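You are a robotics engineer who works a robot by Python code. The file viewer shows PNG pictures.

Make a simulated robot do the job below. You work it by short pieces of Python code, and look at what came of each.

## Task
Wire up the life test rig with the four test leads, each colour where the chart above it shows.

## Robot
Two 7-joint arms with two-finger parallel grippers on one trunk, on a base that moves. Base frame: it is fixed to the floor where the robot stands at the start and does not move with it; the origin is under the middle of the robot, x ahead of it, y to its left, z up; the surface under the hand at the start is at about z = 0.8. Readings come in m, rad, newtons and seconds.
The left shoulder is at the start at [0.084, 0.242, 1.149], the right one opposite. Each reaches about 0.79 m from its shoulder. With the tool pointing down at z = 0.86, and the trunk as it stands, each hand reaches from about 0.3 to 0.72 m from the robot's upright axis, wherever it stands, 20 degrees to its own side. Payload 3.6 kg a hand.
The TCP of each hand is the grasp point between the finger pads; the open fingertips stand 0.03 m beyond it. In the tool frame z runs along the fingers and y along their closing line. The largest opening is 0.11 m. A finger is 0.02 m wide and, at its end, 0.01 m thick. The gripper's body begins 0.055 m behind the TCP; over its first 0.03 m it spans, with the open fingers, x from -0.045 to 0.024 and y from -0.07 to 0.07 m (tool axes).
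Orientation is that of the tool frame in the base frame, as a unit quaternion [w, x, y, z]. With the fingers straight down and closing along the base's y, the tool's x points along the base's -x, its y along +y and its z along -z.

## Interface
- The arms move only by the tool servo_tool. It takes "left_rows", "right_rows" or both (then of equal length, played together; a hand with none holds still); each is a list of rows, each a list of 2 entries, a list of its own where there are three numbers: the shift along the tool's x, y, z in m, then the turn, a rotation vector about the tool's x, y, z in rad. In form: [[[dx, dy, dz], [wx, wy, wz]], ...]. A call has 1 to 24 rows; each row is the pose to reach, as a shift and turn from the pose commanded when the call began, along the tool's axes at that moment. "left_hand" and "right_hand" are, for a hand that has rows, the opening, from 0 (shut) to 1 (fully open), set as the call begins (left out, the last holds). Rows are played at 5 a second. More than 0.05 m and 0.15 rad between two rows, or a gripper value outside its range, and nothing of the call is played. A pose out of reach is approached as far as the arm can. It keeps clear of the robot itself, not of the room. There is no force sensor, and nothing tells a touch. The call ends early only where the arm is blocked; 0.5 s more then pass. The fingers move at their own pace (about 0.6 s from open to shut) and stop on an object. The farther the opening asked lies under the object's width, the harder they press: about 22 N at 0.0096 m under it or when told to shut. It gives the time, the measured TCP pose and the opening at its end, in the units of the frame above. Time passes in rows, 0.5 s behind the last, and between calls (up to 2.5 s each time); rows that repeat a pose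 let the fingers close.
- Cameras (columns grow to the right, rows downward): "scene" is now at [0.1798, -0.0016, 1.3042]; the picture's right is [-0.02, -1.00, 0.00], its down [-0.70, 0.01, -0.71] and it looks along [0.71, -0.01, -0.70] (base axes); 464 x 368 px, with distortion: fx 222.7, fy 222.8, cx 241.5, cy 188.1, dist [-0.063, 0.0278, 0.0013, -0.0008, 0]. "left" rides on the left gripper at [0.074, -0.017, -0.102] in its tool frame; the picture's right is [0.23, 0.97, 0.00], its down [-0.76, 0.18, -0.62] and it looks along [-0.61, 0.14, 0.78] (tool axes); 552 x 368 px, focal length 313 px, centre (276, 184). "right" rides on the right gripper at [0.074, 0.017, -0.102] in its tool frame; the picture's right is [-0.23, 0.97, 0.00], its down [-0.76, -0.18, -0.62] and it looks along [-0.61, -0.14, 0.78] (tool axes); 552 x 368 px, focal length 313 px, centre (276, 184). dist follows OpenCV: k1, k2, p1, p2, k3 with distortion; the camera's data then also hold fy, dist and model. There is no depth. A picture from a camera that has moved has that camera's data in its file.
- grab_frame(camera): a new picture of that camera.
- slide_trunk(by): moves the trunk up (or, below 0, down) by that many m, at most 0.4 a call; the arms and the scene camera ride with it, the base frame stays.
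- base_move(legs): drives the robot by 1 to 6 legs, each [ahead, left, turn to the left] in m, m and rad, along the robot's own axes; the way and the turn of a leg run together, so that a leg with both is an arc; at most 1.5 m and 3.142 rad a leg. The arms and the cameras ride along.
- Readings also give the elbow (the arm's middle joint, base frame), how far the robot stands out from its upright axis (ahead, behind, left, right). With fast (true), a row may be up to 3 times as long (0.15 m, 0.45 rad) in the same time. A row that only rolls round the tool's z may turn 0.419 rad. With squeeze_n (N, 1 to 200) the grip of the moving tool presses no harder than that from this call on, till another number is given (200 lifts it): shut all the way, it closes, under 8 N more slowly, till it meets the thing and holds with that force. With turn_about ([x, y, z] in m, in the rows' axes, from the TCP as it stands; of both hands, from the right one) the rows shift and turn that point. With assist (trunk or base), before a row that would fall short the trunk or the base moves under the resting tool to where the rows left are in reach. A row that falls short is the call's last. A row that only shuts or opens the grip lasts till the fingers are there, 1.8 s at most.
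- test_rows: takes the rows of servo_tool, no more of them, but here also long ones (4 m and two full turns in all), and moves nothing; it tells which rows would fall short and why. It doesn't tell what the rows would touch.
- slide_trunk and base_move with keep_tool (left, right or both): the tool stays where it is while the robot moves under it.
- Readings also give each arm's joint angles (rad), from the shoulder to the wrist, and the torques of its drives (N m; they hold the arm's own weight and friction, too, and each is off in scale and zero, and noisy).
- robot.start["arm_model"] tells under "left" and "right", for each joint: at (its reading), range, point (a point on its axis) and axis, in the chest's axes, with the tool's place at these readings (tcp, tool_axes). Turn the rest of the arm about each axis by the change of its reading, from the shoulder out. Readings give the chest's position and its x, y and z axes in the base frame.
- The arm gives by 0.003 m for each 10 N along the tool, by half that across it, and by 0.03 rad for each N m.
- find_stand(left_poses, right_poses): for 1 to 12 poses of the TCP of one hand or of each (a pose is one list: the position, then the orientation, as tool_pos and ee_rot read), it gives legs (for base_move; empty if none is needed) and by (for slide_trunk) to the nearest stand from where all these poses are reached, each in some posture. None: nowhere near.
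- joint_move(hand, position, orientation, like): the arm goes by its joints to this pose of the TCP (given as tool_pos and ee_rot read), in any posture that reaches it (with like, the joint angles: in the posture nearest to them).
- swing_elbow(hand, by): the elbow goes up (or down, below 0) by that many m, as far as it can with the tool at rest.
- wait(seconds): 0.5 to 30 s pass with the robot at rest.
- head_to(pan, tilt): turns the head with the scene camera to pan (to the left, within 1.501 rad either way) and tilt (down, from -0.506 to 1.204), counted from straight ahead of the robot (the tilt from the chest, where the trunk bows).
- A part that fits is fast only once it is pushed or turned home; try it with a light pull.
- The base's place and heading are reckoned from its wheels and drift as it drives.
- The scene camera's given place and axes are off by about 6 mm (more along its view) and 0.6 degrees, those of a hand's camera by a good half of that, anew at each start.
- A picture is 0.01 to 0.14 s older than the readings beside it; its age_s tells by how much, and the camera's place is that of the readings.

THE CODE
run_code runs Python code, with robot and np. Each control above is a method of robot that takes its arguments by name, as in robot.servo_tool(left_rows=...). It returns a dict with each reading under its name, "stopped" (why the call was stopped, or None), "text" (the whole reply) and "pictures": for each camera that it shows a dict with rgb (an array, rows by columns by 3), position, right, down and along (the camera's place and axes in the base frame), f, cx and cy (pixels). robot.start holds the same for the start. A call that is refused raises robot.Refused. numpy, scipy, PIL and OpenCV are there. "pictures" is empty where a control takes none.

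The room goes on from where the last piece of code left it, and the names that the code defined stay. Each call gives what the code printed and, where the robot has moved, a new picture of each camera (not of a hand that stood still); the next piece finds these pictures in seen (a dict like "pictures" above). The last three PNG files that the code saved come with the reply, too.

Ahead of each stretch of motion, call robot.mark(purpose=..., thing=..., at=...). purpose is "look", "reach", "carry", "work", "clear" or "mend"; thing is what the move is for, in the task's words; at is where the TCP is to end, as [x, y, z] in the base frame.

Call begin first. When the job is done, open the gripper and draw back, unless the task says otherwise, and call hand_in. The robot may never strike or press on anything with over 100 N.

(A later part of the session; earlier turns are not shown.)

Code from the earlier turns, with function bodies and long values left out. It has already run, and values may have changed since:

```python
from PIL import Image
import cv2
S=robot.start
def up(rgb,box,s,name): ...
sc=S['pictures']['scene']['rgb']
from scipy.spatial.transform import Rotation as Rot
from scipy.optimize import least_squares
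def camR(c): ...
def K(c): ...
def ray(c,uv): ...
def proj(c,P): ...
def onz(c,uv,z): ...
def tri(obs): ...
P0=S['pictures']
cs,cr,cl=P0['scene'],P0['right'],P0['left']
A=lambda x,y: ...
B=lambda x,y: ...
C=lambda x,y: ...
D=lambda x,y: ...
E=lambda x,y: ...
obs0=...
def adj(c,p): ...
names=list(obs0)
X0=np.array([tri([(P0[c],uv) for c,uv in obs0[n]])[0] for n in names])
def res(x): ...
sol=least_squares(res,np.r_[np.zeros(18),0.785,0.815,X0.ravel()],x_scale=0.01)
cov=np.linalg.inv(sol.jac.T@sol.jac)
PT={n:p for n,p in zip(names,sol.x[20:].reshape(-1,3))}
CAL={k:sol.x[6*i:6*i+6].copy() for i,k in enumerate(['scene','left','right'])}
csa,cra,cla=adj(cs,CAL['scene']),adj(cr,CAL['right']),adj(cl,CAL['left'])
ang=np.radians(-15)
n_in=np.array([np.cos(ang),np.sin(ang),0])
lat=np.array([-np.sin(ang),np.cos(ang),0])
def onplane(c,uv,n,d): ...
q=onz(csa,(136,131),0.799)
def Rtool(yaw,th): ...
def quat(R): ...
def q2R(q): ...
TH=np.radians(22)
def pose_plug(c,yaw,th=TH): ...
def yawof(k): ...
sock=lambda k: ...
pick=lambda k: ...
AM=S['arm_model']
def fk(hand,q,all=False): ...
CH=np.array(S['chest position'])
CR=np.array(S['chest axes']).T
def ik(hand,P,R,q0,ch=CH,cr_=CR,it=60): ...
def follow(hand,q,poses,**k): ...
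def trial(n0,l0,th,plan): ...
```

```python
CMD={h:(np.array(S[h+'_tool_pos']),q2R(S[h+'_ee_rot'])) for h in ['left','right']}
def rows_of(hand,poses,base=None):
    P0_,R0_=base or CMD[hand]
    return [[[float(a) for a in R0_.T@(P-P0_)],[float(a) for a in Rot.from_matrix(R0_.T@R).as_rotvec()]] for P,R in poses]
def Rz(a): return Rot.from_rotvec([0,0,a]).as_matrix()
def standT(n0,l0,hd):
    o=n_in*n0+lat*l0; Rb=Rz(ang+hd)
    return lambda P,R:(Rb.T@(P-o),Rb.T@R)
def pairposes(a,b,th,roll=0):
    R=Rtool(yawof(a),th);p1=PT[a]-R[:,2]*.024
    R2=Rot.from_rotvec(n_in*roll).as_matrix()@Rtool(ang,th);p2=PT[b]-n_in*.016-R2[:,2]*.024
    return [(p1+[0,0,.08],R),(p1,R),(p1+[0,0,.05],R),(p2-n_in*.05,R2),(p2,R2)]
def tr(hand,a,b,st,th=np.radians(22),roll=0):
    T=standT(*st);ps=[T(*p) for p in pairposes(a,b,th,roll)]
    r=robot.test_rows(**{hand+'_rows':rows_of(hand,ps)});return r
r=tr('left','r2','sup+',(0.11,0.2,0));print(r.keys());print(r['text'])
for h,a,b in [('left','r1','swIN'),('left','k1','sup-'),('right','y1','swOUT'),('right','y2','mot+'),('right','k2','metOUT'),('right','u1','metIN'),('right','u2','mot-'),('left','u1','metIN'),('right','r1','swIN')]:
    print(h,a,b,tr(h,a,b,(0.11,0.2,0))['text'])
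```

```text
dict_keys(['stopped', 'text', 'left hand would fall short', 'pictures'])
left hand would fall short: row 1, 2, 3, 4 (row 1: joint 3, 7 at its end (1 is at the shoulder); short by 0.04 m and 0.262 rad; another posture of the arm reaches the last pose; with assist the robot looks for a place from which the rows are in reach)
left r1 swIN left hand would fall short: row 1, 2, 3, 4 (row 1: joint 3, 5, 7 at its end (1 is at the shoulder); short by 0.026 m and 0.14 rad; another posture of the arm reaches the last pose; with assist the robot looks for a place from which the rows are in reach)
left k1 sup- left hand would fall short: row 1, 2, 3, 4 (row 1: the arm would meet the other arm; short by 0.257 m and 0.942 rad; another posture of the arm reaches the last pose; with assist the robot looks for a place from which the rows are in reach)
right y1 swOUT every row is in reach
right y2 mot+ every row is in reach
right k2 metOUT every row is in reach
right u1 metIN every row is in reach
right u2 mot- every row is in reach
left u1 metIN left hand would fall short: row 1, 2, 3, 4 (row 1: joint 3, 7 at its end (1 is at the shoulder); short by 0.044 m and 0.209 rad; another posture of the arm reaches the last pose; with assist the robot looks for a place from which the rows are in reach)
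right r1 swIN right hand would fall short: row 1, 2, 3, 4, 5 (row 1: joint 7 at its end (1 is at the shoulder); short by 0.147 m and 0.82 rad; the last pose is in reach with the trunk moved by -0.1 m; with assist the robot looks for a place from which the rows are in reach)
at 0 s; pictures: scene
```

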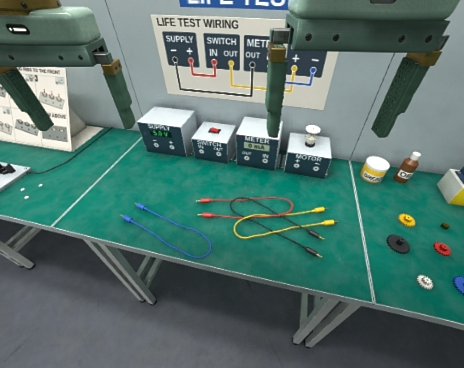

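```python
import time
t0=time.time()
for th in [15,22]:
  for st in [(0.11,0.2,0.26),(0.11,0.1,0.0),(0.11,0.1,0.26),(0.11,0.15,0.26),(0.11,0.15,0.15),(0.11,0.2,0.4),(0.11,0.15,0.4),(0.11,0.05,0.0)]:
    print(th,st,[tr('left',a,b,st,np.radians(th))['text'][:120].replace('left hand would fall short','X').replace('(1 is at the shoulder)','') for a,b in [('r2','sup+'),('r1','swIN')]])
print(time.time()-t0)
rng=np.random.default_rng(0)
T=standT(0.11,0.2,0)
for hand in ['left','right']:
  rg=np.array(AM[hand]['range'])
  for nm,(P,R) in [('r2',T(*pairposes('r2','sup+',TH)[1])),('swIN',T(*pairposes('r2','swIN',TH)[4]))]:
    sols=[]
    for k in range(40):
        q,e,el=ik(hand,P,R,rng.uniform(rg[:,0],rg[:,1]))
        if e<1e-3: sols.append(np.r_[q,el])
    sols=sorted(sols,key=lambda s:(s[5]>0,s[2]))
    print(hand,nm);print(np.round(np.array(sols),2))
```

```text
15 (0.11, 0.2, 0.26) ['X: row 1, 2, 3, 4 (row 1: the arm would meet the other arm; short by 0.047 m and 0.192 rad; ano', 'X: row 1, 2, 3, 4, 5 (row 1: the arm would meet the other arm; short by 0.17 m and 0.646 rad; a']
15 (0.11, 0.1, 0.0) ['X: row 1, 2, 3, 4 (row 1: joint 3, 7 at its end ; short by 0.031 m and 0.', 'X: row 1, 2, 3, 4 (row 1: joint 3, 7 at its end ; short by 0.031 m and 0.']
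15 (0.11, 0.1, 0.26) ['X: row 2 (row 2: joint 3, 7 at its end ; short by 0.04 m and 0.017 rad; a', 'X: row 2 (row 2: joint 3, 7 at its end ; short by 0.022 m and 0.017 rad; ']
15 (0.11, 0.15, 0.26) ['X: row 1, 2, 3 (row 1: joint 2, 3, 5, 7 at its end ; short by 0.005 m and', 'X: row 1, 2, 3, 4 (row 1: the arm would meet the other arm; short by 0.115 m and 0.489 rad; ano']
15 (0.11, 0.15, 0.15) ['X: row 1, 2, 3 (row 1: joint 3, 7 at its end ; short by 0.01 m and 0.07 r', 'X: row 2, 3 (row 2: joint 3, 7 at its end ; short by 0.067 m and 0.0 rad;']
15 (0.11, 0.2, 0.4) ['X: row 1, 2, 3, 4, 5 (row 1: the arm would meet the other arm; short by 0.155 m and 0.541 rad; ', 'X: row 1, 2, 3, 4, 5 (row 1: the arm would meet the other arm; short by 0.227 m and 0.698 rad; ']
15 (0.11, 0.15, 0.4) ['X: row 1, 2, 3, 5 (row 1: the arm would meet the other arm; short by 0.051 m and 0.192 rad; the', 'X: row 1, 2, 3, 4, 5 (row 1: the arm would meet the other arm; short by 0.181 m and 0.611 rad; ']
15 (0.11, 0.05, 0.0) ['X: row 1, 2, 3, 4 (row 1: joint 3, 7 at its end ; short by 0.03 m and 0.2', 'X: row 1, 2, 3, 4 (row 1: joint 3, 7 at its end ; short by 0.035 m and 0.']
22 (0.11, 0.2, 0.26) ['X: row 1, 2, 3, 4 (row 1: the arm would meet the other arm; short by 0.071 m and 0.297 rad; ano', 'X: row 1, 2, 3, 4, 5 (row 1: the arm would meet the other arm; short by 0.188 m and 0.716 rad; ']
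22 (0.11, 0.1, 0.0) ['X: row 1, 2, 3, 4 (row 1: joint 3, 7 at its end ; short by 0.038 m and 0.', 'X: row 1, 2, 3, 4 (row 1: joint 3, 7 at its end ; short by 0.037 m and 0.']
22 (0.11, 0.1, 0.26) ['X: row 1, 2, 3 (row 1: joint 3, 7 at its end ; short by 0.01 m and 0.052 ', 'X: row 1, 2, 3 (row 1: the arm would meet the other arm; short by 0.022 m and 0.105 rad; anothe']
22 (0.11, 0.15, 0.26) ['X: row 1, 2, 3 (row 1: joint 2, 3, 5, 7 at its end ; short by 0.02 m and ', 'X: row 1, 2, 3, 4 (row 1: the arm would meet the other arm; short by 0.14 m and 0.576 rad; anot']
22 (0.11, 0.15, 0.15) ['X: row 1, 2, 3, 4 (row 1: joint 3, 5, 7 at its end ; short by 0.024 m and', 'X: row 1, 2, 3 (row 1: the arm would meet the other arm; short by 0.035 m and 0.175 rad; anothe']
22 (0.11, 0.2, 0.4) ['X: row 1, 2, 3, 4 (row 1: the arm would meet the other arm; short by 0.209 m and 0.716 rad; ano', 'X: row 1, 2, 3, 4, 5 (row 1: the arm would meet the other arm; short by 0.242 m and 0.75 rad; t']
22 (0.11, 0.15, 0.4) ['X: row 1, 2, 3, 4 (row 1: the arm would meet the other arm; short by 0.081 m and 0.297 rad; ano', 'X: row 1, 2, 3, 4, 5 (row 1: the arm would meet the other arm; short by 0.198 m and 0.663 rad; ']
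22 (0.11, 0.05, 0.0) ['X: row 1, 2, 3, 4 (row 1: joint 3, 7 at its end ; short by 0.038 m and 0.', 'X: row 1, 2, 3, 4 (row 1: joint 3, 7 at its end ; short by 0.041 m and 0.']
17.444864511489868
left r2
[[ 1.78 -0.02 -2.12  1.27  2.31 -1.73 -2.61  0.4   0.21  1.14]
 [ 1.67  0.04 -1.94  1.27  2.22 -1.91 -2.51  0.4   0.23  1.11]
 [ 1.9  -0.11 -2.33  1.27 -1.59  1.53 -0.5   0.39  0.19  1.17]
 [ 1.9  -0.11 -2.33  1.27 -1.6   1.53 -0.5   0.39  0.19  1.17]
 [ 1.76 -0.01 -2.09  1.27 -1.94  1.76 -0.54  0.4   0.21  1.14]
 [ 1.49  0.08 -1.67  1.27 -2.57  2.21 -0.78  0.39  0.24  1.06]
 [ 1.41  0.08 -1.55  1.27 -2.77  2.34 -0.9   0.38  0.24  1.04]
 [ 1.21  0.05 -1.24  1.27  2.83  2.79 -1.36  0.36  0.23  1.  ]
 [ 1.21  0.05 -1.24  1.27  2.83  2.79 -1.36  0.36  0.23  1.  ]
 [ 1.21  0.05 -1.24  1.27  2.83  2.79 -1.37  0.36  0.23  1.  ]]
left swIN
[[ 2.04  0.16 -2.53  1.3   1.99 -0.71  1.25  0.39  0.27  1.21]
 [ 2.04  0.16 -2.52  1.3   1.98 -0.72  1.26  0.39  0.27  1.21]
 [ 2.03  0.16 -2.51  1.3   1.97 -0.72  1.26  0.39  0.28  1.21]
 [ 1.97  0.23 -2.38  1.3   1.87 -0.84  1.31  0.39  0.29  1.2 ]
 [ 1.85  0.33 -2.13  1.3   1.72 -1.03  1.37  0.39  0.32  1.16]
 [ 1.75  0.38 -1.94  1.3   1.63 -1.17  1.38  0.38  0.33  1.14]
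 [ 0.91 -0.12 -0.18  1.3   0.63 -2.04  0.89  0.31  0.2   0.94]
 [ 0.91 -0.12 -0.18  1.3   0.63 -2.04  0.89  0.31  0.2   0.94]
 [ 0.9  -0.25 -0.    1.3   0.43 -2.01  0.74  0.3   0.16  0.94]
 [ 0.9  -0.25  0.    1.3   0.42 -2.01  0.73  0.3   0.16  0.94]
 [ 0.9  -0.33  0.11  1.3   0.29 -1.97  0.63  0.3   0.14  0.95]
 [ 2.02  0.18 -2.49  1.3  -1.58  0.75 -2.26  0.39  0.28  1.21]
 [ 2.02  0.18 -2.48  1.3  -1.59  0.75 -2.25  0.39  0.28  1.21]
 [ 1.87  0.32 -2.17  1.3  -1.94  1.   -2.32  0.39  0.32  1.17]
 [ 1.86  0.32 -2.15  1.3  -1.95  1.02 -2.32  0.39  0.32  1.17]
 [ 1.51  0.41 -1.53  1.3  -2.5   1.45 -2.6   0.37  0.34  1.08]
 [ 1.    0.11 -0.53  1.3   2.79  1.99  2.96  0.33  0.26  0.95]
 [ 0.92 -0.08 -0.24  1.3   2.47  2.04  2.72  0.31  0.21  0.94]
 [ 0.9  -0.22 -0.04  1.3   2.27  2.02  2.57  0.31  0.17  0.94]
 [ 0.9  -0.29  0.05  1.3   2.2   1.99  2.52  0.3   0.16  0.94]
 [ 0.9  -0.3   0.06  1.3   2.18  1.99  2.51  0.3   0.15  0.94]
 [ 0.9  -0.31  0.08  1.3   2.17  1.98  2.5   0.3   0.15  0.94]
 [ 0.9  -0.31  0.09  1.3   2.17  1.98  2.49  0.3   0.15  0.94]]
right r2
[[ 1.44  0.19 -1.6   1.38  1.94 -1.36 -0.4   0.38 -0.27  1.05]
 [ 1.33  0.19 -1.43  1.38  1.86 -1.51 -0.36  0.37 -0.27  1.02]
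 [ 1.31  0.19 -1.41  1.38  1.85 -1.53 -0.35  0.37 -0.27  1.02]
 [ 1.13  0.13 -1.13  1.38  1.74 -1.79 -0.3   0.35 -0.26  0.98]
 [ 0.9  -0.04 -0.75  1.38  1.57 -2.16 -0.27  0.31 -0.21  0.93]
 [ 0.79 -0.18 -0.53  1.38  1.45 -2.37 -0.28  0.28 -0.17  0.91]
 [ 0.74 -0.28 -0.4   1.38  1.36 -2.47 -0.32  0.27 -0.14  0.91]
 [ 0.73 -0.32 -0.35  1.38  1.32 -2.5  -0.34  0.26 -0.14  0.91]
 [ 1.85  0.05 -2.21  1.38 -1.15  0.83  1.97  0.4  -0.23  1.16]
 [ 1.83  0.07 -2.18  1.38 -1.2   0.85  1.98  0.4  -0.24  1.16]
 [ 1.75  0.11 -2.06  1.38 -1.39  0.95  2.02  0.4  -0.25  1.13]
 [ 1.7   0.14 -1.98  1.38 -1.5   1.02  2.03  0.4  -0.26  1.12]
 [ 1.07  0.1  -1.04  1.38 -2.64  1.87  1.66  0.34 -0.25  0.96]
 [ 0.76 -0.24 -0.45  1.38  2.67  2.43  0.97  0.27 -0.16  0.91]
 [ 0.71 -0.37 -0.28  1.38  2.37  2.54  0.74  0.25 -0.12  0.91]
 [ 0.71 -0.37 -0.28  1.38  2.36  2.54  0.74  0.25 -0.12  0.91]]
right swIN
[]
at 0 s; pictures: scene
```

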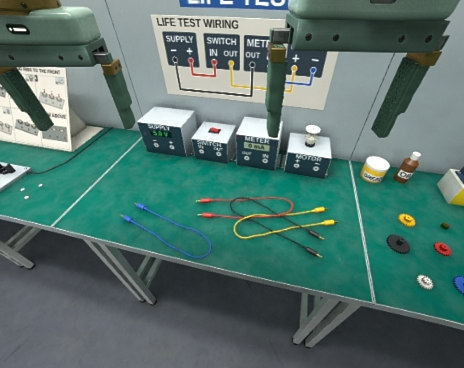

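```python
o=n_in*0.12+lat*0.2
x0,y0,h0=S['robot x, y, heading']
d=Rz(-h0)@(o-np.array([x0,y0,0]));phi=ang-h0
ab=Rz(-phi/2)@d/np.sinc(phi/2/np.pi)
print(ab,phi)
robot.mark(purpose='reach',thing='yellow test lead',at=[float(a) for a in PT['y2']+[0,0,0.022]])
r=robot.base_move(legs=[[float(ab[0]),float(ab[1]),float(phi)]]);print(r['text']);R1=r
```

```text
[0.146  0.1832 0.    ] -0.2577993877991494
t: 2.9
left_tool_pos: [0.6828, 0.2397, 1.1764]
left_ee_rot: [-0.002, 0.13, 0.992, -0.001]
left_width: 0.1102
left_joint angles: [2.382, 0.712, -1.745, 1.653, 2.855, -2.22, 1.74]
left_joint torques: [11.39, -1.25, 5.62, -3.91, 0.1, -0.01, 0.11]
left_elbow: [0.559, 0.4901, 1.2938]
right_tool_pos: [0.5276, -0.0403, 1.2064]
right_ee_rot: [-0.001, 0.131, 0.991, 0.001]
right_width: 0.11
right_joint angles: [2.405, 0.501, -1.552, 1.768, -1.714, 2.208, -2.581]
right_joint torques: [17.65, 0.33, 4.44, -2.93, 0.16, 0.08, -0.06]
right_elbow: [0.375, -0.2755, 1.3248]
trunk travel left (down, up): [-0.266, 0.497]
robot x, y, heading: [0.1651, 0.1576, -0.263]
stands out: [0.532, 0.313, 0.494, 0.425]
chest position: [0.2309, 0.1412, 1.1525]
chest axes: [[0.9502, -0.2539, -0.1806], [0.2581, 0.9661, -0.0002], [0.1745, -0.0464, 0.9836]]
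head pan, tilt: [-0.019, 0.782]
at 3 s; pictures: scene, right, left
```

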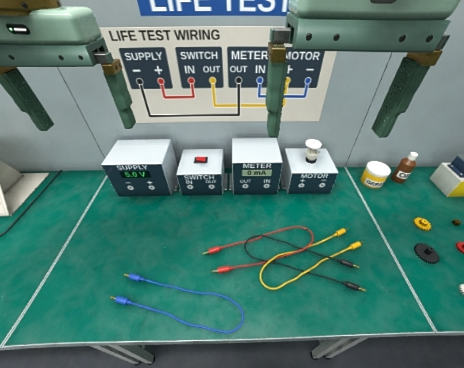

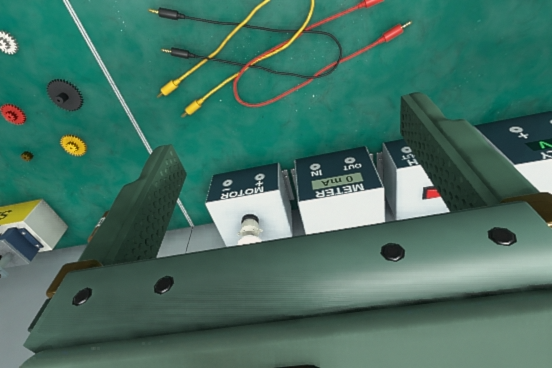

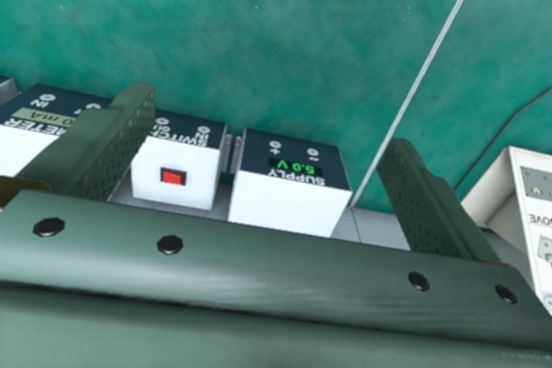

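```python
P1={k:dict(v) for k,v in seen.items()}
def crop(c,box,s,name,grid=True):
    rgb=c['rgb'] if isinstance(c,dict) else c
    im=Image.fromarray(rgb).crop(box); im=im.resize((int(im.width*s),int(im.height*s)),Image.BICUBIC); im.save(name)
crop(P1['scene'],(95,20,345,205),5,'a.png')
crop(P1['right'],(130,0,430,210),4,'b.png')
crop(P1['scene'],(100,215,380,340),5,'c.png')
```

```text
at 3 s; pictures: a.png, b.png, c.png
```

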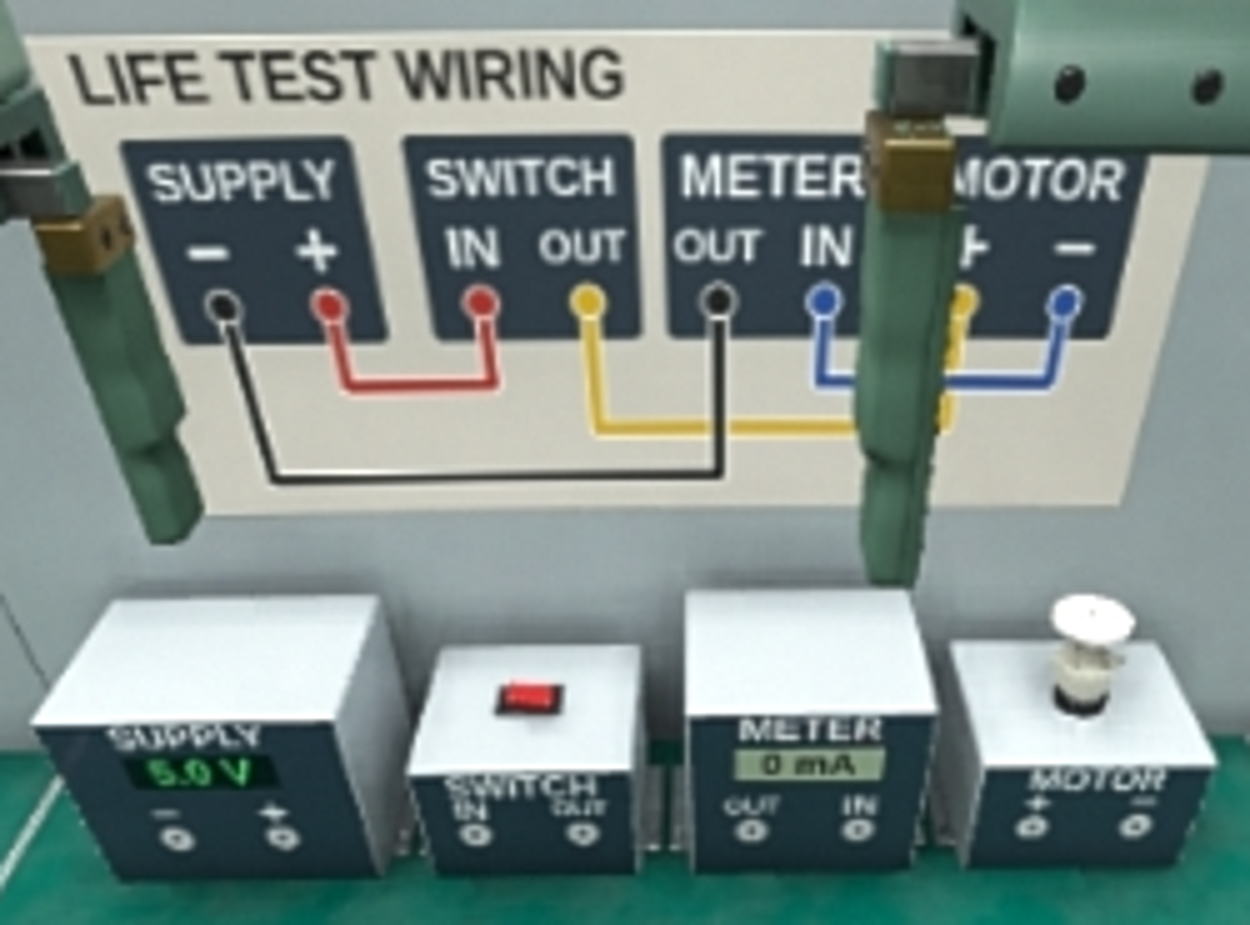

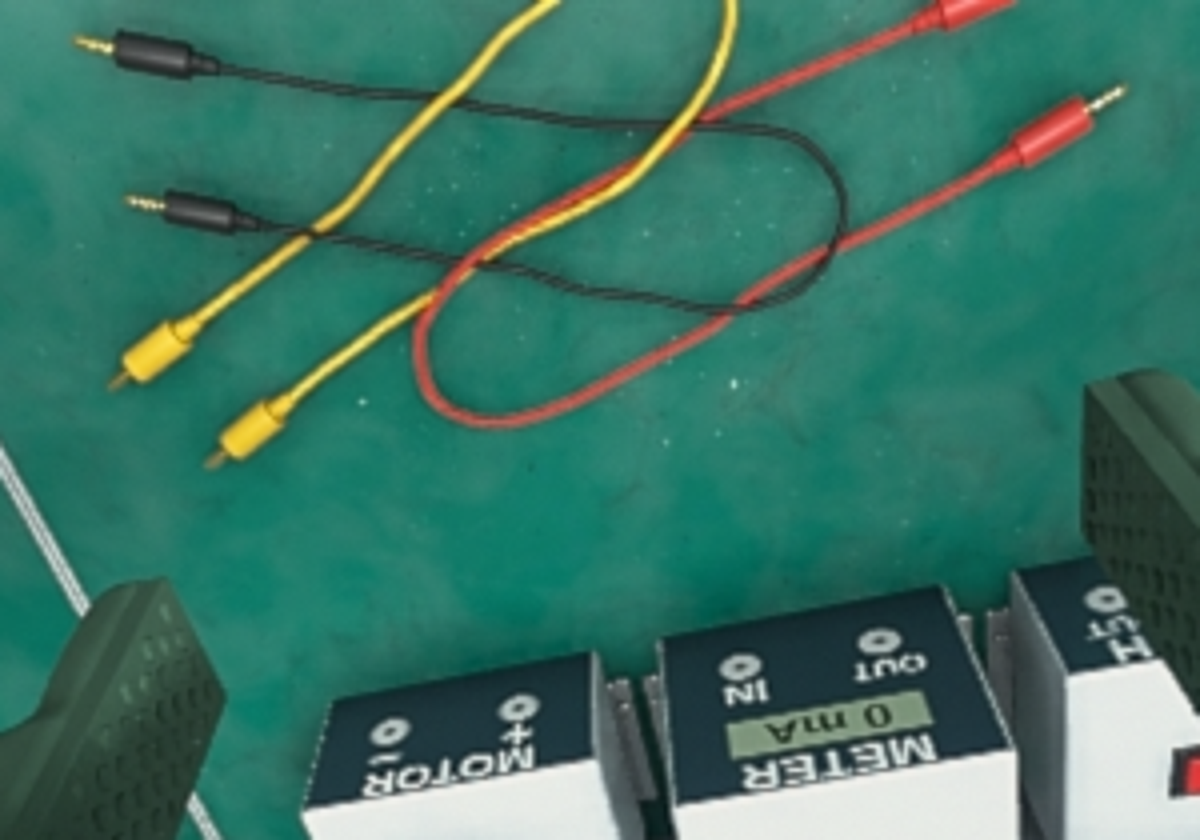

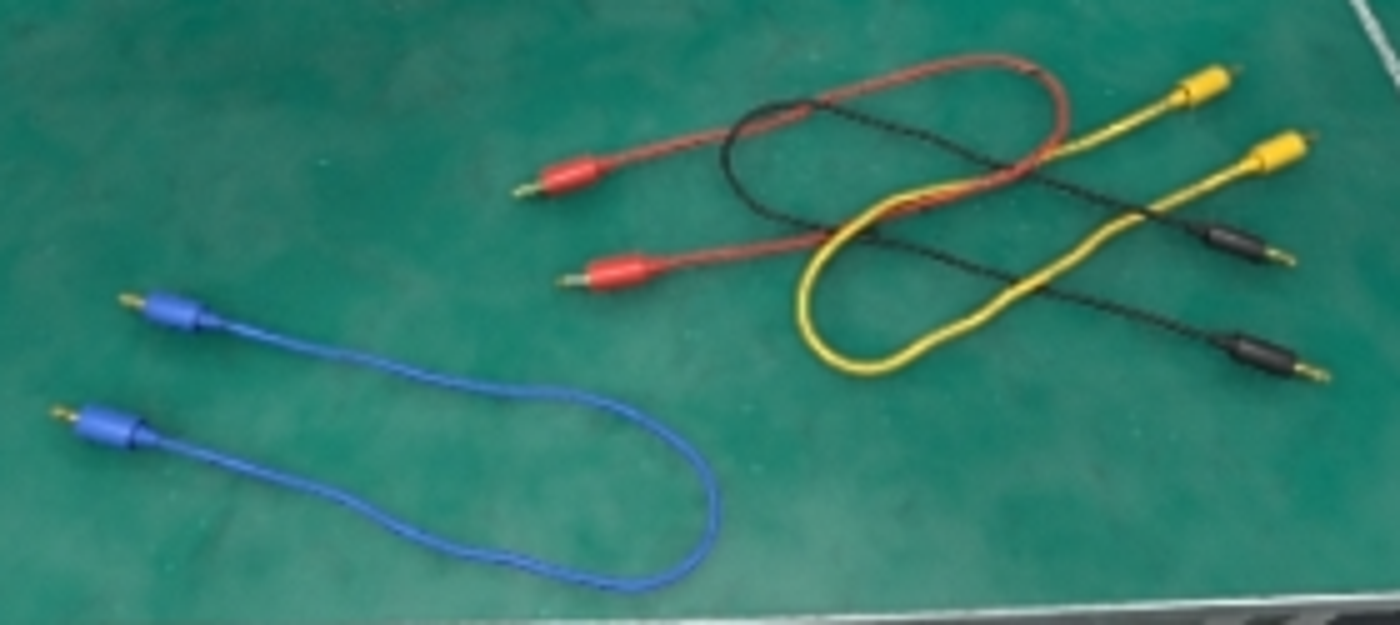

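```python
def Z(x0,y0,s): return lambda x,y:(x0+x/s-.5,y0+y/s-.5)
A1,B1,C1=Z(95,20,5),Z(130,0,4),Z(100,215,5)
PICS={'s0':dict(cam='scene',c=cs,stand=0),'l0':dict(cam='left',c=cl,stand=0),'r0':dict(cam='right',c=cr,stand=0),
      's1':dict(cam='scene',c=P1['scene'],stand=1),'l1':dict(cam='left',c=P1['left'],stand=1),'r1':dict(cam='right',c=P1['right'],stand=1)}
OBS=[]
for n,o in obs0.items():
    for c,uv in o: OBS.append([c[0]+'0',n,np.array(uv),0.4])
def add(p,d,sig=0.4,f=None):
    for n,uv in d.items(): OBS.append([p,n,np.array(f(*uv) if f else uv,float),sig])
add('s0',{'sup-':(131,724),'sup+':(209,736)},f=A)
add('s1',{'sup-':(177,838),'sup+':(283,837),'swIN':(476,835),'swOUT':(583,833),'metOUT':(751,831),'metIN':(857,829),'mot+':(1031,828),'mot-':(1135,826)},f=A1)
add('r1',{'mot-':(390,732),'mot+':(519,708),'metIN':(740,667),'metOUT':(879,641),'swOUT':(1106,600),'k1':(153,54),'k2':(200,211),'y1':(156,352),'y2':(251,431),'r2':(1053,133),'k1t':(75,40),'k2t':(126,201),'y1t':(109,389),'y2t':(205,469),'r2t':(1126,89)},f=B1)
add('s1',{'r2':(569,175),'r1':(618,272),'u2':(173,311),'u1':(108,428),'y2':(1205,85),'y1':(1279,152),'k2':(1234,242),'k1':(1262,355),'r2t':(513,193),'r1t':(556,282),'u2t':(119,299),'u1t':(52,411),'y2t':(1240,68),'y1t':(1318,135),'k2t':(1296,263),'k1t':(1329,377)},f=C1)
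add('l1',{'sup-':(313,152),'sup+':(276,144),'swIN':(203,129),'swOUT':(162,121),'metIN':(47,97)})
add('r1',{'sup+':(516,129.5)})
SOCK=['sup-','sup+','swIN','swOUT','metOUT','metIN','mot+','mot-']
def refine_sock(c,uv,rad):
    g=c['rgb'].astype(float)[...,0];uv=np.array(uv,float)
    yy,xx=np.mgrid[:g.shape[0],:g.shape[1]]
    for _ in range(5):
        m=((xx-uv[0])/rad[0])**2+((yy-uv[1])/rad[1])**2<1
        v=g[m];w=np.clip((v-np.percentile(v,15)-15)/(0.6*(v.max()-np.percentile(v,15))),0,1)
        uv=np.array([(xx[m]*w).sum(),(yy[m]*w).sum()])/w.sum()
    return uv
tiles=[]
for ob in OBS:
    if ob[1] in SOCK:
        c=PICS[ob[0]]['c']
        if ob[0] in('l1',) or (ob[0]=='r1' and ob[1]=='sup+'): ob[2]=refine_sock(c,ob[2],(7,4.5))
        u,v=ob[2]; M=np.array([[8,0,80-8*u],[0,8,80-8*v]])
        t=cv2.warpAffine(c['rgb'],M,(160,160),flags=cv2.INTER_CUBIC);cv2.drawMarker(t,(80,80),(255,0,0),0,10,1);cv2.putText(t,ob[0]+ob[1],(2,14),0,.5,(255,255,0));tiles.append(t)
while len(tiles)%8: tiles.append(np.zeros((160,160,3),np.uint8))
Image.fromarray(np.vstack([np.hstack(tiles[i:i+8]) for i in range(0,len(tiles),8)])).save('a.png')
```

```text
at 3 s; pictures: a.png
```

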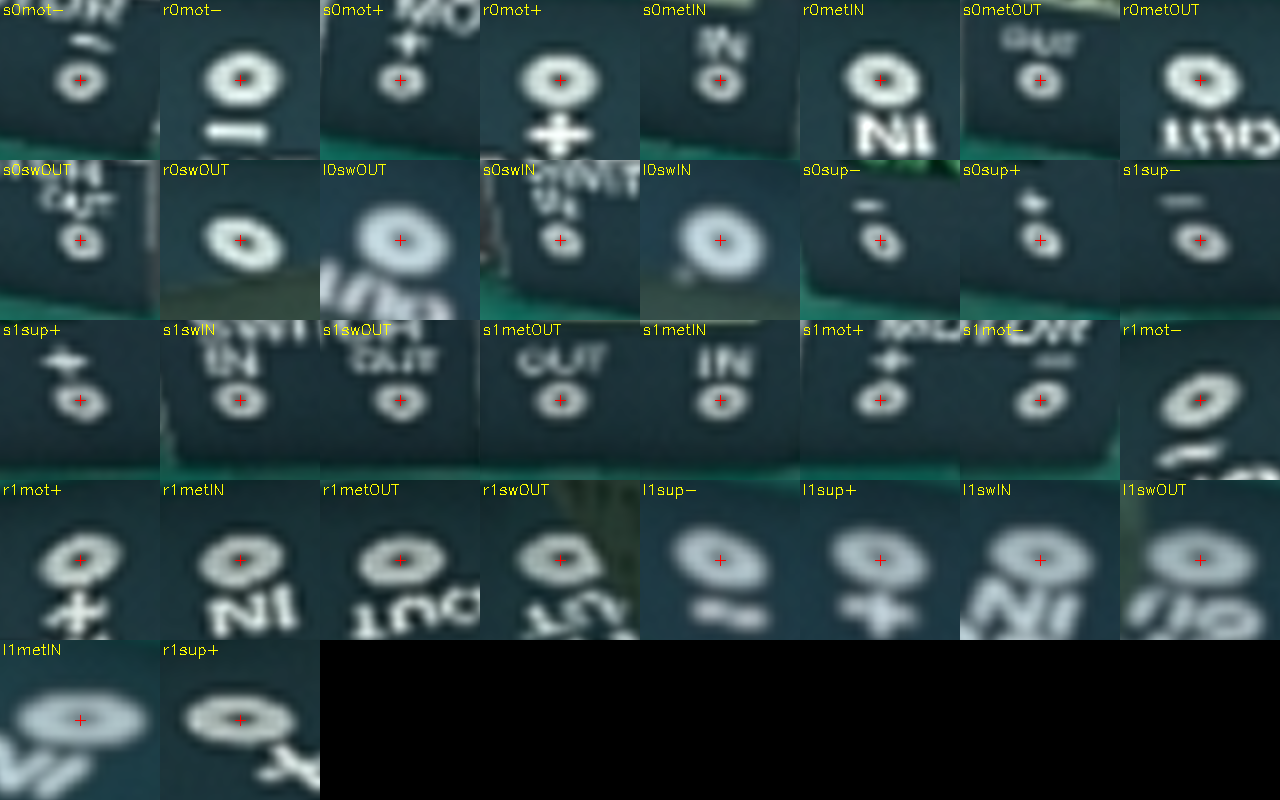

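```python
def pproj(pos,R,c,P):
    X=(P-pos)@R; x=X[:,0]/X[:,2];y=X[:,1]/X[:,2]
    if 'dist' in c:
        k1,k2,p1,p2,k3=c['dist'];r2=x*x+y*y;f=1+k1*r2+k2*r2*r2
        x,y=x*f+2*p1*x*y+p2*(r2+2*x*x),y*f+p1*(r2+2*y*y)+2*p2*x*y
    return np.c_[c['f']*x+c['cx'],c.get('fy',c['f'])*y+c['cy']]
rod=lambda v:cv2.Rodrigues(np.array(v,float))[0]
CAMS=['scene','left','right']
GROUP={}
def isplug(n): return n[0] in 'ruyk' and n[1] in '12'
def BA(verbose=True):
    global CAL,PT,CAMF,ZP,ZS,SOL,ODO
    pics=list(PICS);names=sorted({o[1] for o in OBS},key=lambda n:(n not in SOCK,n))
    names=[n for n in names if n in SOCK or isplug(n) or sum(o[1]==n for o in OBS)>1]
    ni={n:i for i,n in enumerate(names)}
    X0=np.array([PT[n] if n in PT else (tri([(PICS[o[0]]['c'],o[2]) for o in OBS if o[1]==n])[0] if sum(o[1]==n for o in OBS)>1 else [onz(PICS[o[0]]['c'],o[2],0.807) for o in OBS if o[1]==n][0]) for n in names])
    byp={p:[o for o in OBS if o[0]==p and o[1] in ni] for p in pics}
    idx={p:np.array([ni[o[1]] for o in byp[p]],int) for p in pics};uv={p:np.array([o[2] for o in byp[p]]).reshape(-1,2) for p in pics};sg={p:np.array([o[3] for o in byp[p]]).reshape(-1,1) for p in pics}
    RR={p:camR(PICS[p]['c']) for p in pics}
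    stands=sorted({PICS[p]['stand'] for p in pics}-{CURSTAND});ns=len(stands)
    o1=18+4;o2=o1+3*ns;o3=o2+6*len(pics)
    def campose(x,i,p):
        d=PICS[p];m=x[6*CAMS.index(d['cam']):][:6];e=x[o2+6*i:][:6]
        pos=np.array(d['c']['position'])+RR[p]@m[:3]+e[:3];R=rod(e[3:])@RR[p]@rod(m[3:])
        if d['stand']!=CURSTAND:
            od=x[o1+3*stands.index(d['stand']):][:3];Q=rod([0,0,od[2]]);pos=Q@pos+[od[0],od[1],0];R=Q@R
        return pos,R
    pl=np.array([ni[n] for n in names if isplug(n)]);pls=np.array([0.0015 if names[i].endswith('t') else 0.0004 for i in pl])
    def res(x,split=False):
        X=x[o3:].reshape(-1,3);r=[]
        for i,p in enumerate(pics):
            pos,R=campose(x,i,p);r.append(((pproj(pos,R,PICS[p]['c'],X[idx[p]])-uv[p])/sg[p]).ravel())
        if split: return r
        nn=np.array([np.cos(x[20]),np.sin(x[20]),0]);Sx=X[:8];sp=[np.linalg.norm(X[ni[SOCK[2*k]]]-X[ni[SOCK[2*k+1]]]) for k in range(4)]
        r+=[(X[pl,2]-x[18])/pls,(Sx[:,2]-x[19])/0.0003,(Sx@nn-x[21])/0.0003,(np.array(sp)-np.mean(sp))/0.0002]
        r+=[x[:18]/np.array([.003,.003,.005,.006,.006,.006]+[.002,.002,.003,.004,.004,.004]*2),x[o1:o2]/0.01,x[o2:o3]/np.tile([.0006]*3+[.0015]*3,len(pics))]
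        return np.concatenate(r)
    x0=np.r_[np.concatenate([CAL[k] for k in CAMS]),0.807,0.84,ang,0.782,np.zeros(o3-o1),X0.ravel()]
    s=least_squares(res,x0,x_scale=0.01,loss='soft_l1',f_scale=2.0);SOL=s;x=s.x
    sd=np.sqrt(np.diag(np.linalg.pinv(s.jac.T@s.jac)))
    CAL={k:x[6*i:6*i+6].copy() for i,k in enumerate(CAMS)};PT.update({n:p for n,p in zip(names,x[o3:].reshape(-1,3))})
    CAMF={}
    for i,p in enumerate(pics):
        pos,R=campose(x,i,p);c=dict(PICS[p]['c']);c['position']=pos;c['right'],c['down'],c['along']=R.T;CAMF[p]=c
    ZP,ZS=x[18],x[19];ODO=x[o1:o2]
    if verbose:
        print('cost',round(s.cost,1),'n',len(s.fun)-len(x));print('cal',x[:18].reshape(3,6),'\nsd',sd[:18].reshape(3,6));print('zp,zs,ang,n',x[18:22],sd[18:22],'odo',x[o1:o2])
        for i,(p,r) in enumerate(zip(pics,res(x,True))): print(p,round(float(np.sqrt(np.mean(r**2))),2),x[o2+6*i:][:6],[(byp[p][j//2][1],round(float(r[j]),1)) for j in np.where(np.abs(r)>3)[0]])
    return x[20],x[21]
CURSTAND=1
for o in OBS:
    o[3]=0.25 if o[1] in SOCK else (0.6 if o[1].endswith('t') else 0.4)
ang,dface=BA()
for n in PT: print(n,PT[n])
```

```text
cost 30.9 n 148
cal [[-0.0029 -0.0043  0.006  -0.0022  0.0109  0.0029]
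 [-0.      0.0001  0.0027  0.0001  0.0026 -0.0011]
 [-0.002  -0.0016 -0.0042  0.0001  0.0014 -0.003 ]] 
sd [[0.0021 0.0024 0.0028 0.0031 0.0031 0.0025]
 [0.0019 0.0017 0.0027 0.0031 0.0034 0.0028]
 [0.0021 0.0018 0.0025 0.0029 0.0029 0.0026]]
zp,zs,ang,n [ 0.8039  0.8353 -0.2637  0.785 ] [0.0066 0.0064 0.0033 0.0048] odo [-0.001  -0.0007 -0.0014]
s0 0.53 [ 0.0001  0.0001  0.0001  0.0003  0.0003 -0.0006] []
l0 0.5 [ 0.0002 -0.     -0.0003  0.0001  0.0001  0.0004] []
r0 0.54 [-0.0003 -0.0001 -0.0002 -0.0004  0.0008  0.0006] []
s1 0.45 [ 0.0001 -0.     -0.0001 -0.0006 -0.      0.0001] []
l1 0.44 [-0.0001  0.      0.0002  0.     -0.     -0.0001] []
r1 0.53 [ 0.     -0.      0.0002  0.0001 -0.0008 -0.0002] []
mot- [ 0.7418 -0.2644  0.8353]
mot+ [ 0.7585 -0.2022  0.8352]
metIN [ 0.7862 -0.0997  0.8353]
metOUT [ 0.8029 -0.0376  0.8352]
swOUT [0.8293 0.0597 0.8352]
swIN [0.8461 0.1218 0.8353]
r1 [0.582  0.083  0.8039]
r2 [0.6381 0.095  0.8039]
r1t [0.5844 0.1129 0.8034]
r2t [0.6364 0.1239 0.803 ]
u1 [0.5742 0.3097 0.8038]
u2 [0.6192 0.2846 0.804 ]
u1t [0.5877 0.3342 0.8037]
u2t [0.6328 0.3084 0.8035]
k1t [ 0.4428 -0.2063  0.8041]
k2t [ 0.4935 -0.2269  0.8036]
y1t [ 0.5493 -0.284   0.8034]
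y2t [ 0.598  -0.27    0.8038]
y1 [ 0.5462 -0.2563  0.8039]
y2 [ 0.5931 -0.2426  0.8039]
k1 [ 0.4598 -0.184   0.804 ]
k2 [ 0.5103 -0.2039  0.8039]
sup- [0.8931 0.2962 0.8353]
sup+ [0.8763 0.2341 0.8353]
at 3 s; pictures: none, as the robot has not moved
```

```python
n_in=np.array([np.cos(ang),np.sin(ang),0]); lat=np.array([-np.sin(ang),np.cos(ang),0])
ST=R1
def toolpose(r,h): return np.array(r[h+'_tool_pos']),q2R(r[h+'_ee_rot'])
MOUNT={}
for h in ['left','right']:
    for rr,c in [(S,P0[h]),(R1,P1[h])]:
        P,R=toolpose(rr,h);print(h,R.T@(c['position']-P),Rot.from_matrix(R.T@camR(c)).as_rotvec(),rr[h+'_ee_rot'],rr[h+'_tool_pos'])
    MOUNT[h]=(R.T@(c['position']-P),R.T@camR(c))
def toolcam(h,cal=True):
    p,R=MOUNT[h];c=dict(position=p,right=R[:,0],down=R[:,1],along=R[:,2],f=312.7,cx=276.,cy=184.)
    return adj(c,CAL[h]) if cal else c
def overlay(rgb,box,s,pts=[],lines=[],name=None):
    im=np.array(Image.fromarray(rgb).crop(box).resize((int((box[2]-box[0])*s),int((box[3]-box[1])*s)),Image.BICUBIC))
    f=lambda uv:(int(round(((uv[0]+.5-box[0])*s-.5)*16)),int(round(((uv[1]+.5-box[1])*s-.5)*16)))
    for L in lines:
        for a,b in zip(L[:-1],L[1:]): cv2.line(im,f(a),f(b),(255,0,255),1,cv2.LINE_AA,4)
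    for p in pts: cv2.circle(im,f(p),32,(255,0,0),-1,cv2.LINE_AA,4)
    if name: Image.fromarray(im).save(name)
    return im
def fingerlines(c,w):
    L=[]
    for sg in (1,-1):
        y=sg*w/2;y2=sg*(w/2+.01)
        L.append(proj(c,[[.01,y,-.01],[.01,y,.03],[-.01,y,.03],[-.01,y,-.01]]));L.append(proj(c,[[.01,y,.03],[.01,y2,.03],[.01,y2,.01]]))
    return L
ims=[]
for h,boxes in [('right',[(110,125,210,225),(385,75,485,175)]),('left',[(75,65,175,165),(360,120,460,220)])]:
    rgb=np.clip(((P1[h]['rgb'].astype(float)+P0[h]['rgb'])/2/255)**0.7*255,0,255).astype(np.uint8)
    ims.append(np.hstack([overlay(rgb,b,6,lines=fingerlines(toolcam(h),0.11)) for b in boxes]))
Image.fromarray(np.vstack(ims)).save('a.png')
```

```text
left [ 0.0737 -0.0157 -0.103 ] [-0.565  -0.4483  1.2901] [0.001, -0.001, 1.0, 0.0] [0.4772, 0.2118, 1.1777]
left [ 0.0742 -0.0167 -0.1019] [-0.571  -0.4502  1.2864] [-0.002, 0.13, 0.992, -0.001] [0.6828, 0.2397, 1.1764]
right [ 0.073   0.0175 -0.1007] [-0.478  -0.6037  1.7227] [-0.001, 0.002, 1.0, 0.001] [0.3996, -0.0987, 1.2084]
right [ 0.074   0.0177 -0.1024] [-0.4758 -0.6046  1.7236] [-0.001, 0.131, 0.991, 0.001] [0.5276, -0.0403, 1.2064]
at 3 s; pictures: a.png
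```

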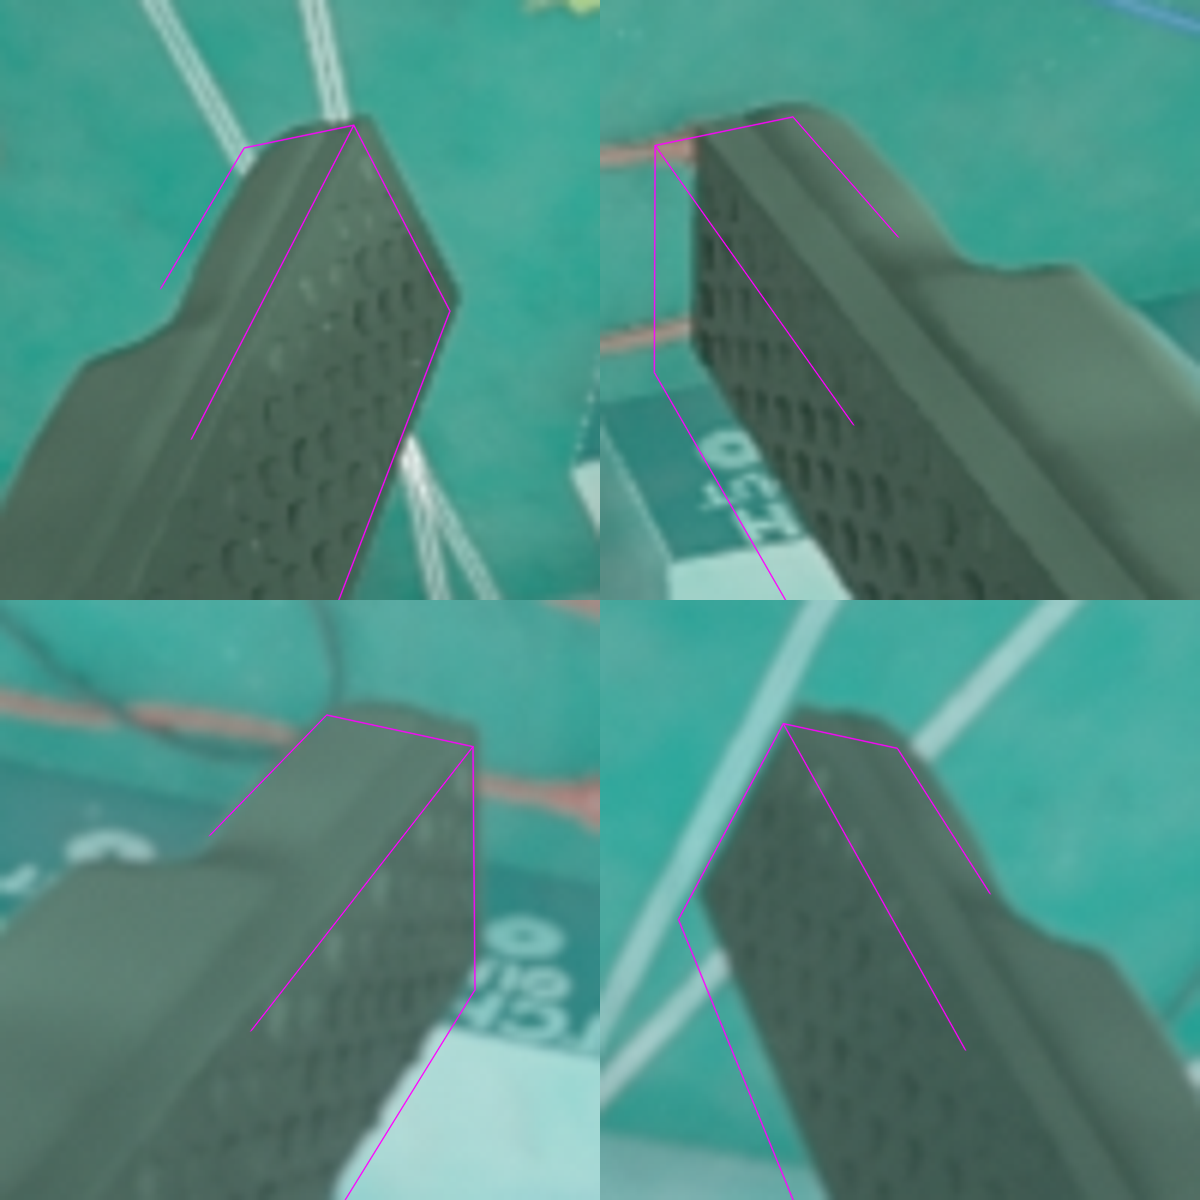

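```python
from scipy.interpolate import CubicSpline
TH=np.radians(23)
UP=np.array([0,0,1.])
CMD={h:toolpose(R1,h) for h in ['left','right']}
for h in CMD:
    P,R=CMD[h];CMD[h]=(P,Rtool(np.arctan2(-R[1,0],-R[0,0]),0))
LOG=[]
def bez(ctrl,s):
    p=[np.array(c,float) for c in ctrl]
    while len(p)>1: p=[a+(b-a)*s for a,b in zip(p[:-1],p[1:])]
    return p[0]
def sm(s,a=0.,b=1.):
    u=np.clip((s-a)/(b-a),0,1);return u*u*(3-2*u)*0.5+u*0.5
def sample(fn,v=0.04,w=0.125,ease=(True,True),nmin=2):
    ss=np.linspace(0,1,301);ps=[fn(s) for s in ss]
    d=np.array([max(np.linalg.norm(b[0]-a[0])/v,np.linalg.norm(Rot.from_matrix(a[1].T@b[1]).as_rotvec())/w) for a,b in zip(ps[:-1],ps[1:])])+1e-9
    L=np.r_[0,np.cumsum(d)];e0=1.0*ease[0];e1=1.5*ease[1]
    N=max(nmin,int(np.ceil(L[-1]+e0+e1)));t=np.linspace(0,N,N*20+1)
    vel=np.minimum(1,np.minimum(t/(2*e0) if e0 else 1+0*t,(N-t)/(2*e1) if e1 else 1+0*t));pos=np.r_[0,np.cumsum((vel[1:]+vel[:-1])/2)];pos*=L[-1]/pos[-1]
    return [fn(float(np.interp(p,L,ss))) for p in pos[20::20]]
def curve(p0,ctrl,p1,ra=0.,rb=1.,via=None):
    R0_,R1_=p0[1],p1[1];rv=Rot.from_matrix(R1_@R0_.T).as_rotvec()
    def fn(s):
        return bez([p0[0]]+list(ctrl)+[p1[0]],s),Rot.from_rotvec(rv*sm(s,ra,rb)).as_matrix()@R0_
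    return fn
def test(hand,poses):
    k=max(1,int(np.ceil(len(poses)/24)));ps=poses[::-1][::k][::-1]
    return robot.test_rows(**{hand+'_rows':rows_of(hand,ps)})['text']
def go(hand=None,poses=None,width=None,both=None,quiet=False,**kw):
    global ST
    jobs=both or {hand:(poses,width)}
    N=max(len(j[0]) for j in jobs.values())
    jobs={h:(list(p)+[p[-1]]*(N-len(p)),w) for h,(p,w) in jobs.items()}
    for i in range(0,N,24):
        a=dict(kw)
        for h,(p,w) in jobs.items():
            a[h+'_rows']=rows_of(h,p[i:i+24])
            if w is not None and i==0: a[h+'_hand']=float(np.clip(w/0.11,0,1))
        r=robot.servo_tool(**a);ST=r
        for h,(p,w) in jobs.items():
            CMD[h]=p[i:i+24][-1];P,R=toolpose(r,h)
            LOG.append((h,CMD[h],r))
            if not quiet: print(h,'t',r['t'],'rows',N,'pos',P,'err mm',np.round((P-CMD[h][0])*1e3,1),'rot',np.round(Rot.from_matrix(R@CMD[h][1].T).as_rotvec(),4),'w',r[h+'_width'],'q',r[h+'_joint angles'],'tq',r[h+'_joint torques'])
        if r['stopped']: print('STOPPED',r['stopped'],r['text']);break
    return r
RPL=0.0075
def fwd(yaw): return np.array([np.cos(yaw),np.sin(yaw),0])
def grasp_pose(c,yaw,th=None,clear=0.0013,gap=0.0065,half=0.015):
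    th=TH if th is None else th
    drop=0.01*np.sin(th)+0.03*np.cos(th);front=0.01*np.cos(th)+0.03*np.sin(th)
    return np.array(c)+fwd(yaw)*(half-gap-front)+UP*(-RPL+clear+drop),Rtool(yaw,th)
def mark(p,t,at): robot.mark(purpose=p,thing=t,at=[float(a) for a in at])
G=grasp_pose(PT['y2'],yawof('y2'));pre=(G[0]-G[1][:,2]*0.055,G[1])
ps=sample(curve(CMD['right'],[pre[0]-G[1][:,2]*0.10],pre,0,0.95));print(len(ps),test('right',ps))
mark('reach','yellow test lead',G[0])
r=go('right',ps,0.036);print(r.keys(),r['pictures'].keys())
```

```text
14 every row is in reach
right t 6.1 rows 14 pos [ 0.5847 -0.2087  0.881 ] err mm [-2.5  0.5  1.1] rot [ 0.004   0.0012 -0.0012] w 0.0359 q [1.796, 0.705, -1.925, 1.892, -2.519, 1.857, -1.353] tq [21.15, 0.27, 4.95, 0.09, -0.13, 0.04, -0.03]
dict_keys(['stopped', 'text', 't', 'left_tool_pos', 'left_ee_rot', 'left_width', 'left_joint angles', 'left_joint torques', 'left_elbow', 'right_tool_pos', 'right_ee_rot', 'right_width', 'right_joint angles', 'right_joint torques', 'right_elbow', "right joints allow a turn about the tool's z of", 'trunk travel left (down, up)', 'robot x, y, heading', 'stands out', 'chest position', 'chest axes', 'head pan, tilt', 'pictures']) dict_keys([])
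at 6 s; pictures: scene, right
```

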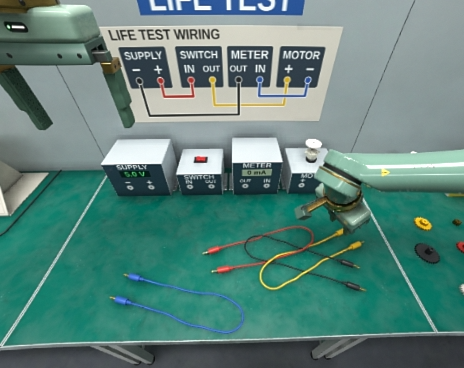

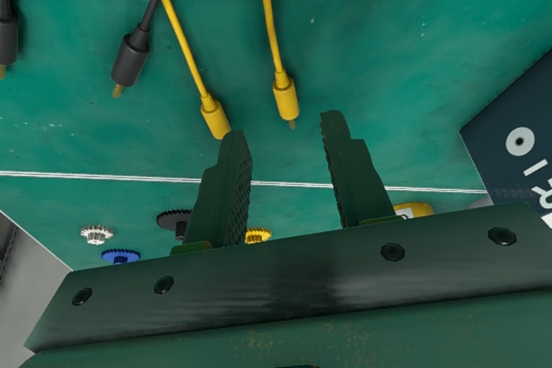

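```python
P2={k:dict(v) for k,v in seen.items()};R2=ST
print(ST["right joints allow a turn about the tool's z of"])
P,R=toolpose(ST,'right');c=P2['right'];print(R.T@(c['position']-P),Rot.from_matrix(R.T@camR(c)).as_rotvec())
def gam(rgb,g=0.7): return np.clip((rgb/255.)**g*255,0,255).astype(np.uint8)
crop(gam(c['rgb']),(180,50,380,190),6,'a.png')
crop(gam(c['rgb']),(0,0,170,120),6,'b.png')
crop(gam(c['rgb']),(452,90,552,200),8,'c.png')
ca=adj(c,CAL['right'])
for n in ['y2','y2t','y1','k2','k2t','mot-']: print(n,proj(ca,PT[n]))
```

```text
[4.538, -1.92]
[ 0.0729  0.0179 -0.1002] [-0.4773 -0.6027  1.7238]
y2 [282.5175  99.1523]
y2t [290.0105 126.455 ]
y1 [212.6102 120.2167]
k2 [122.1434  59.2127]
k2t [111.6445  94.3465]
mot- [516.7963 139.0901]
at 6 s; pictures: a.png, b.png, c.png
```

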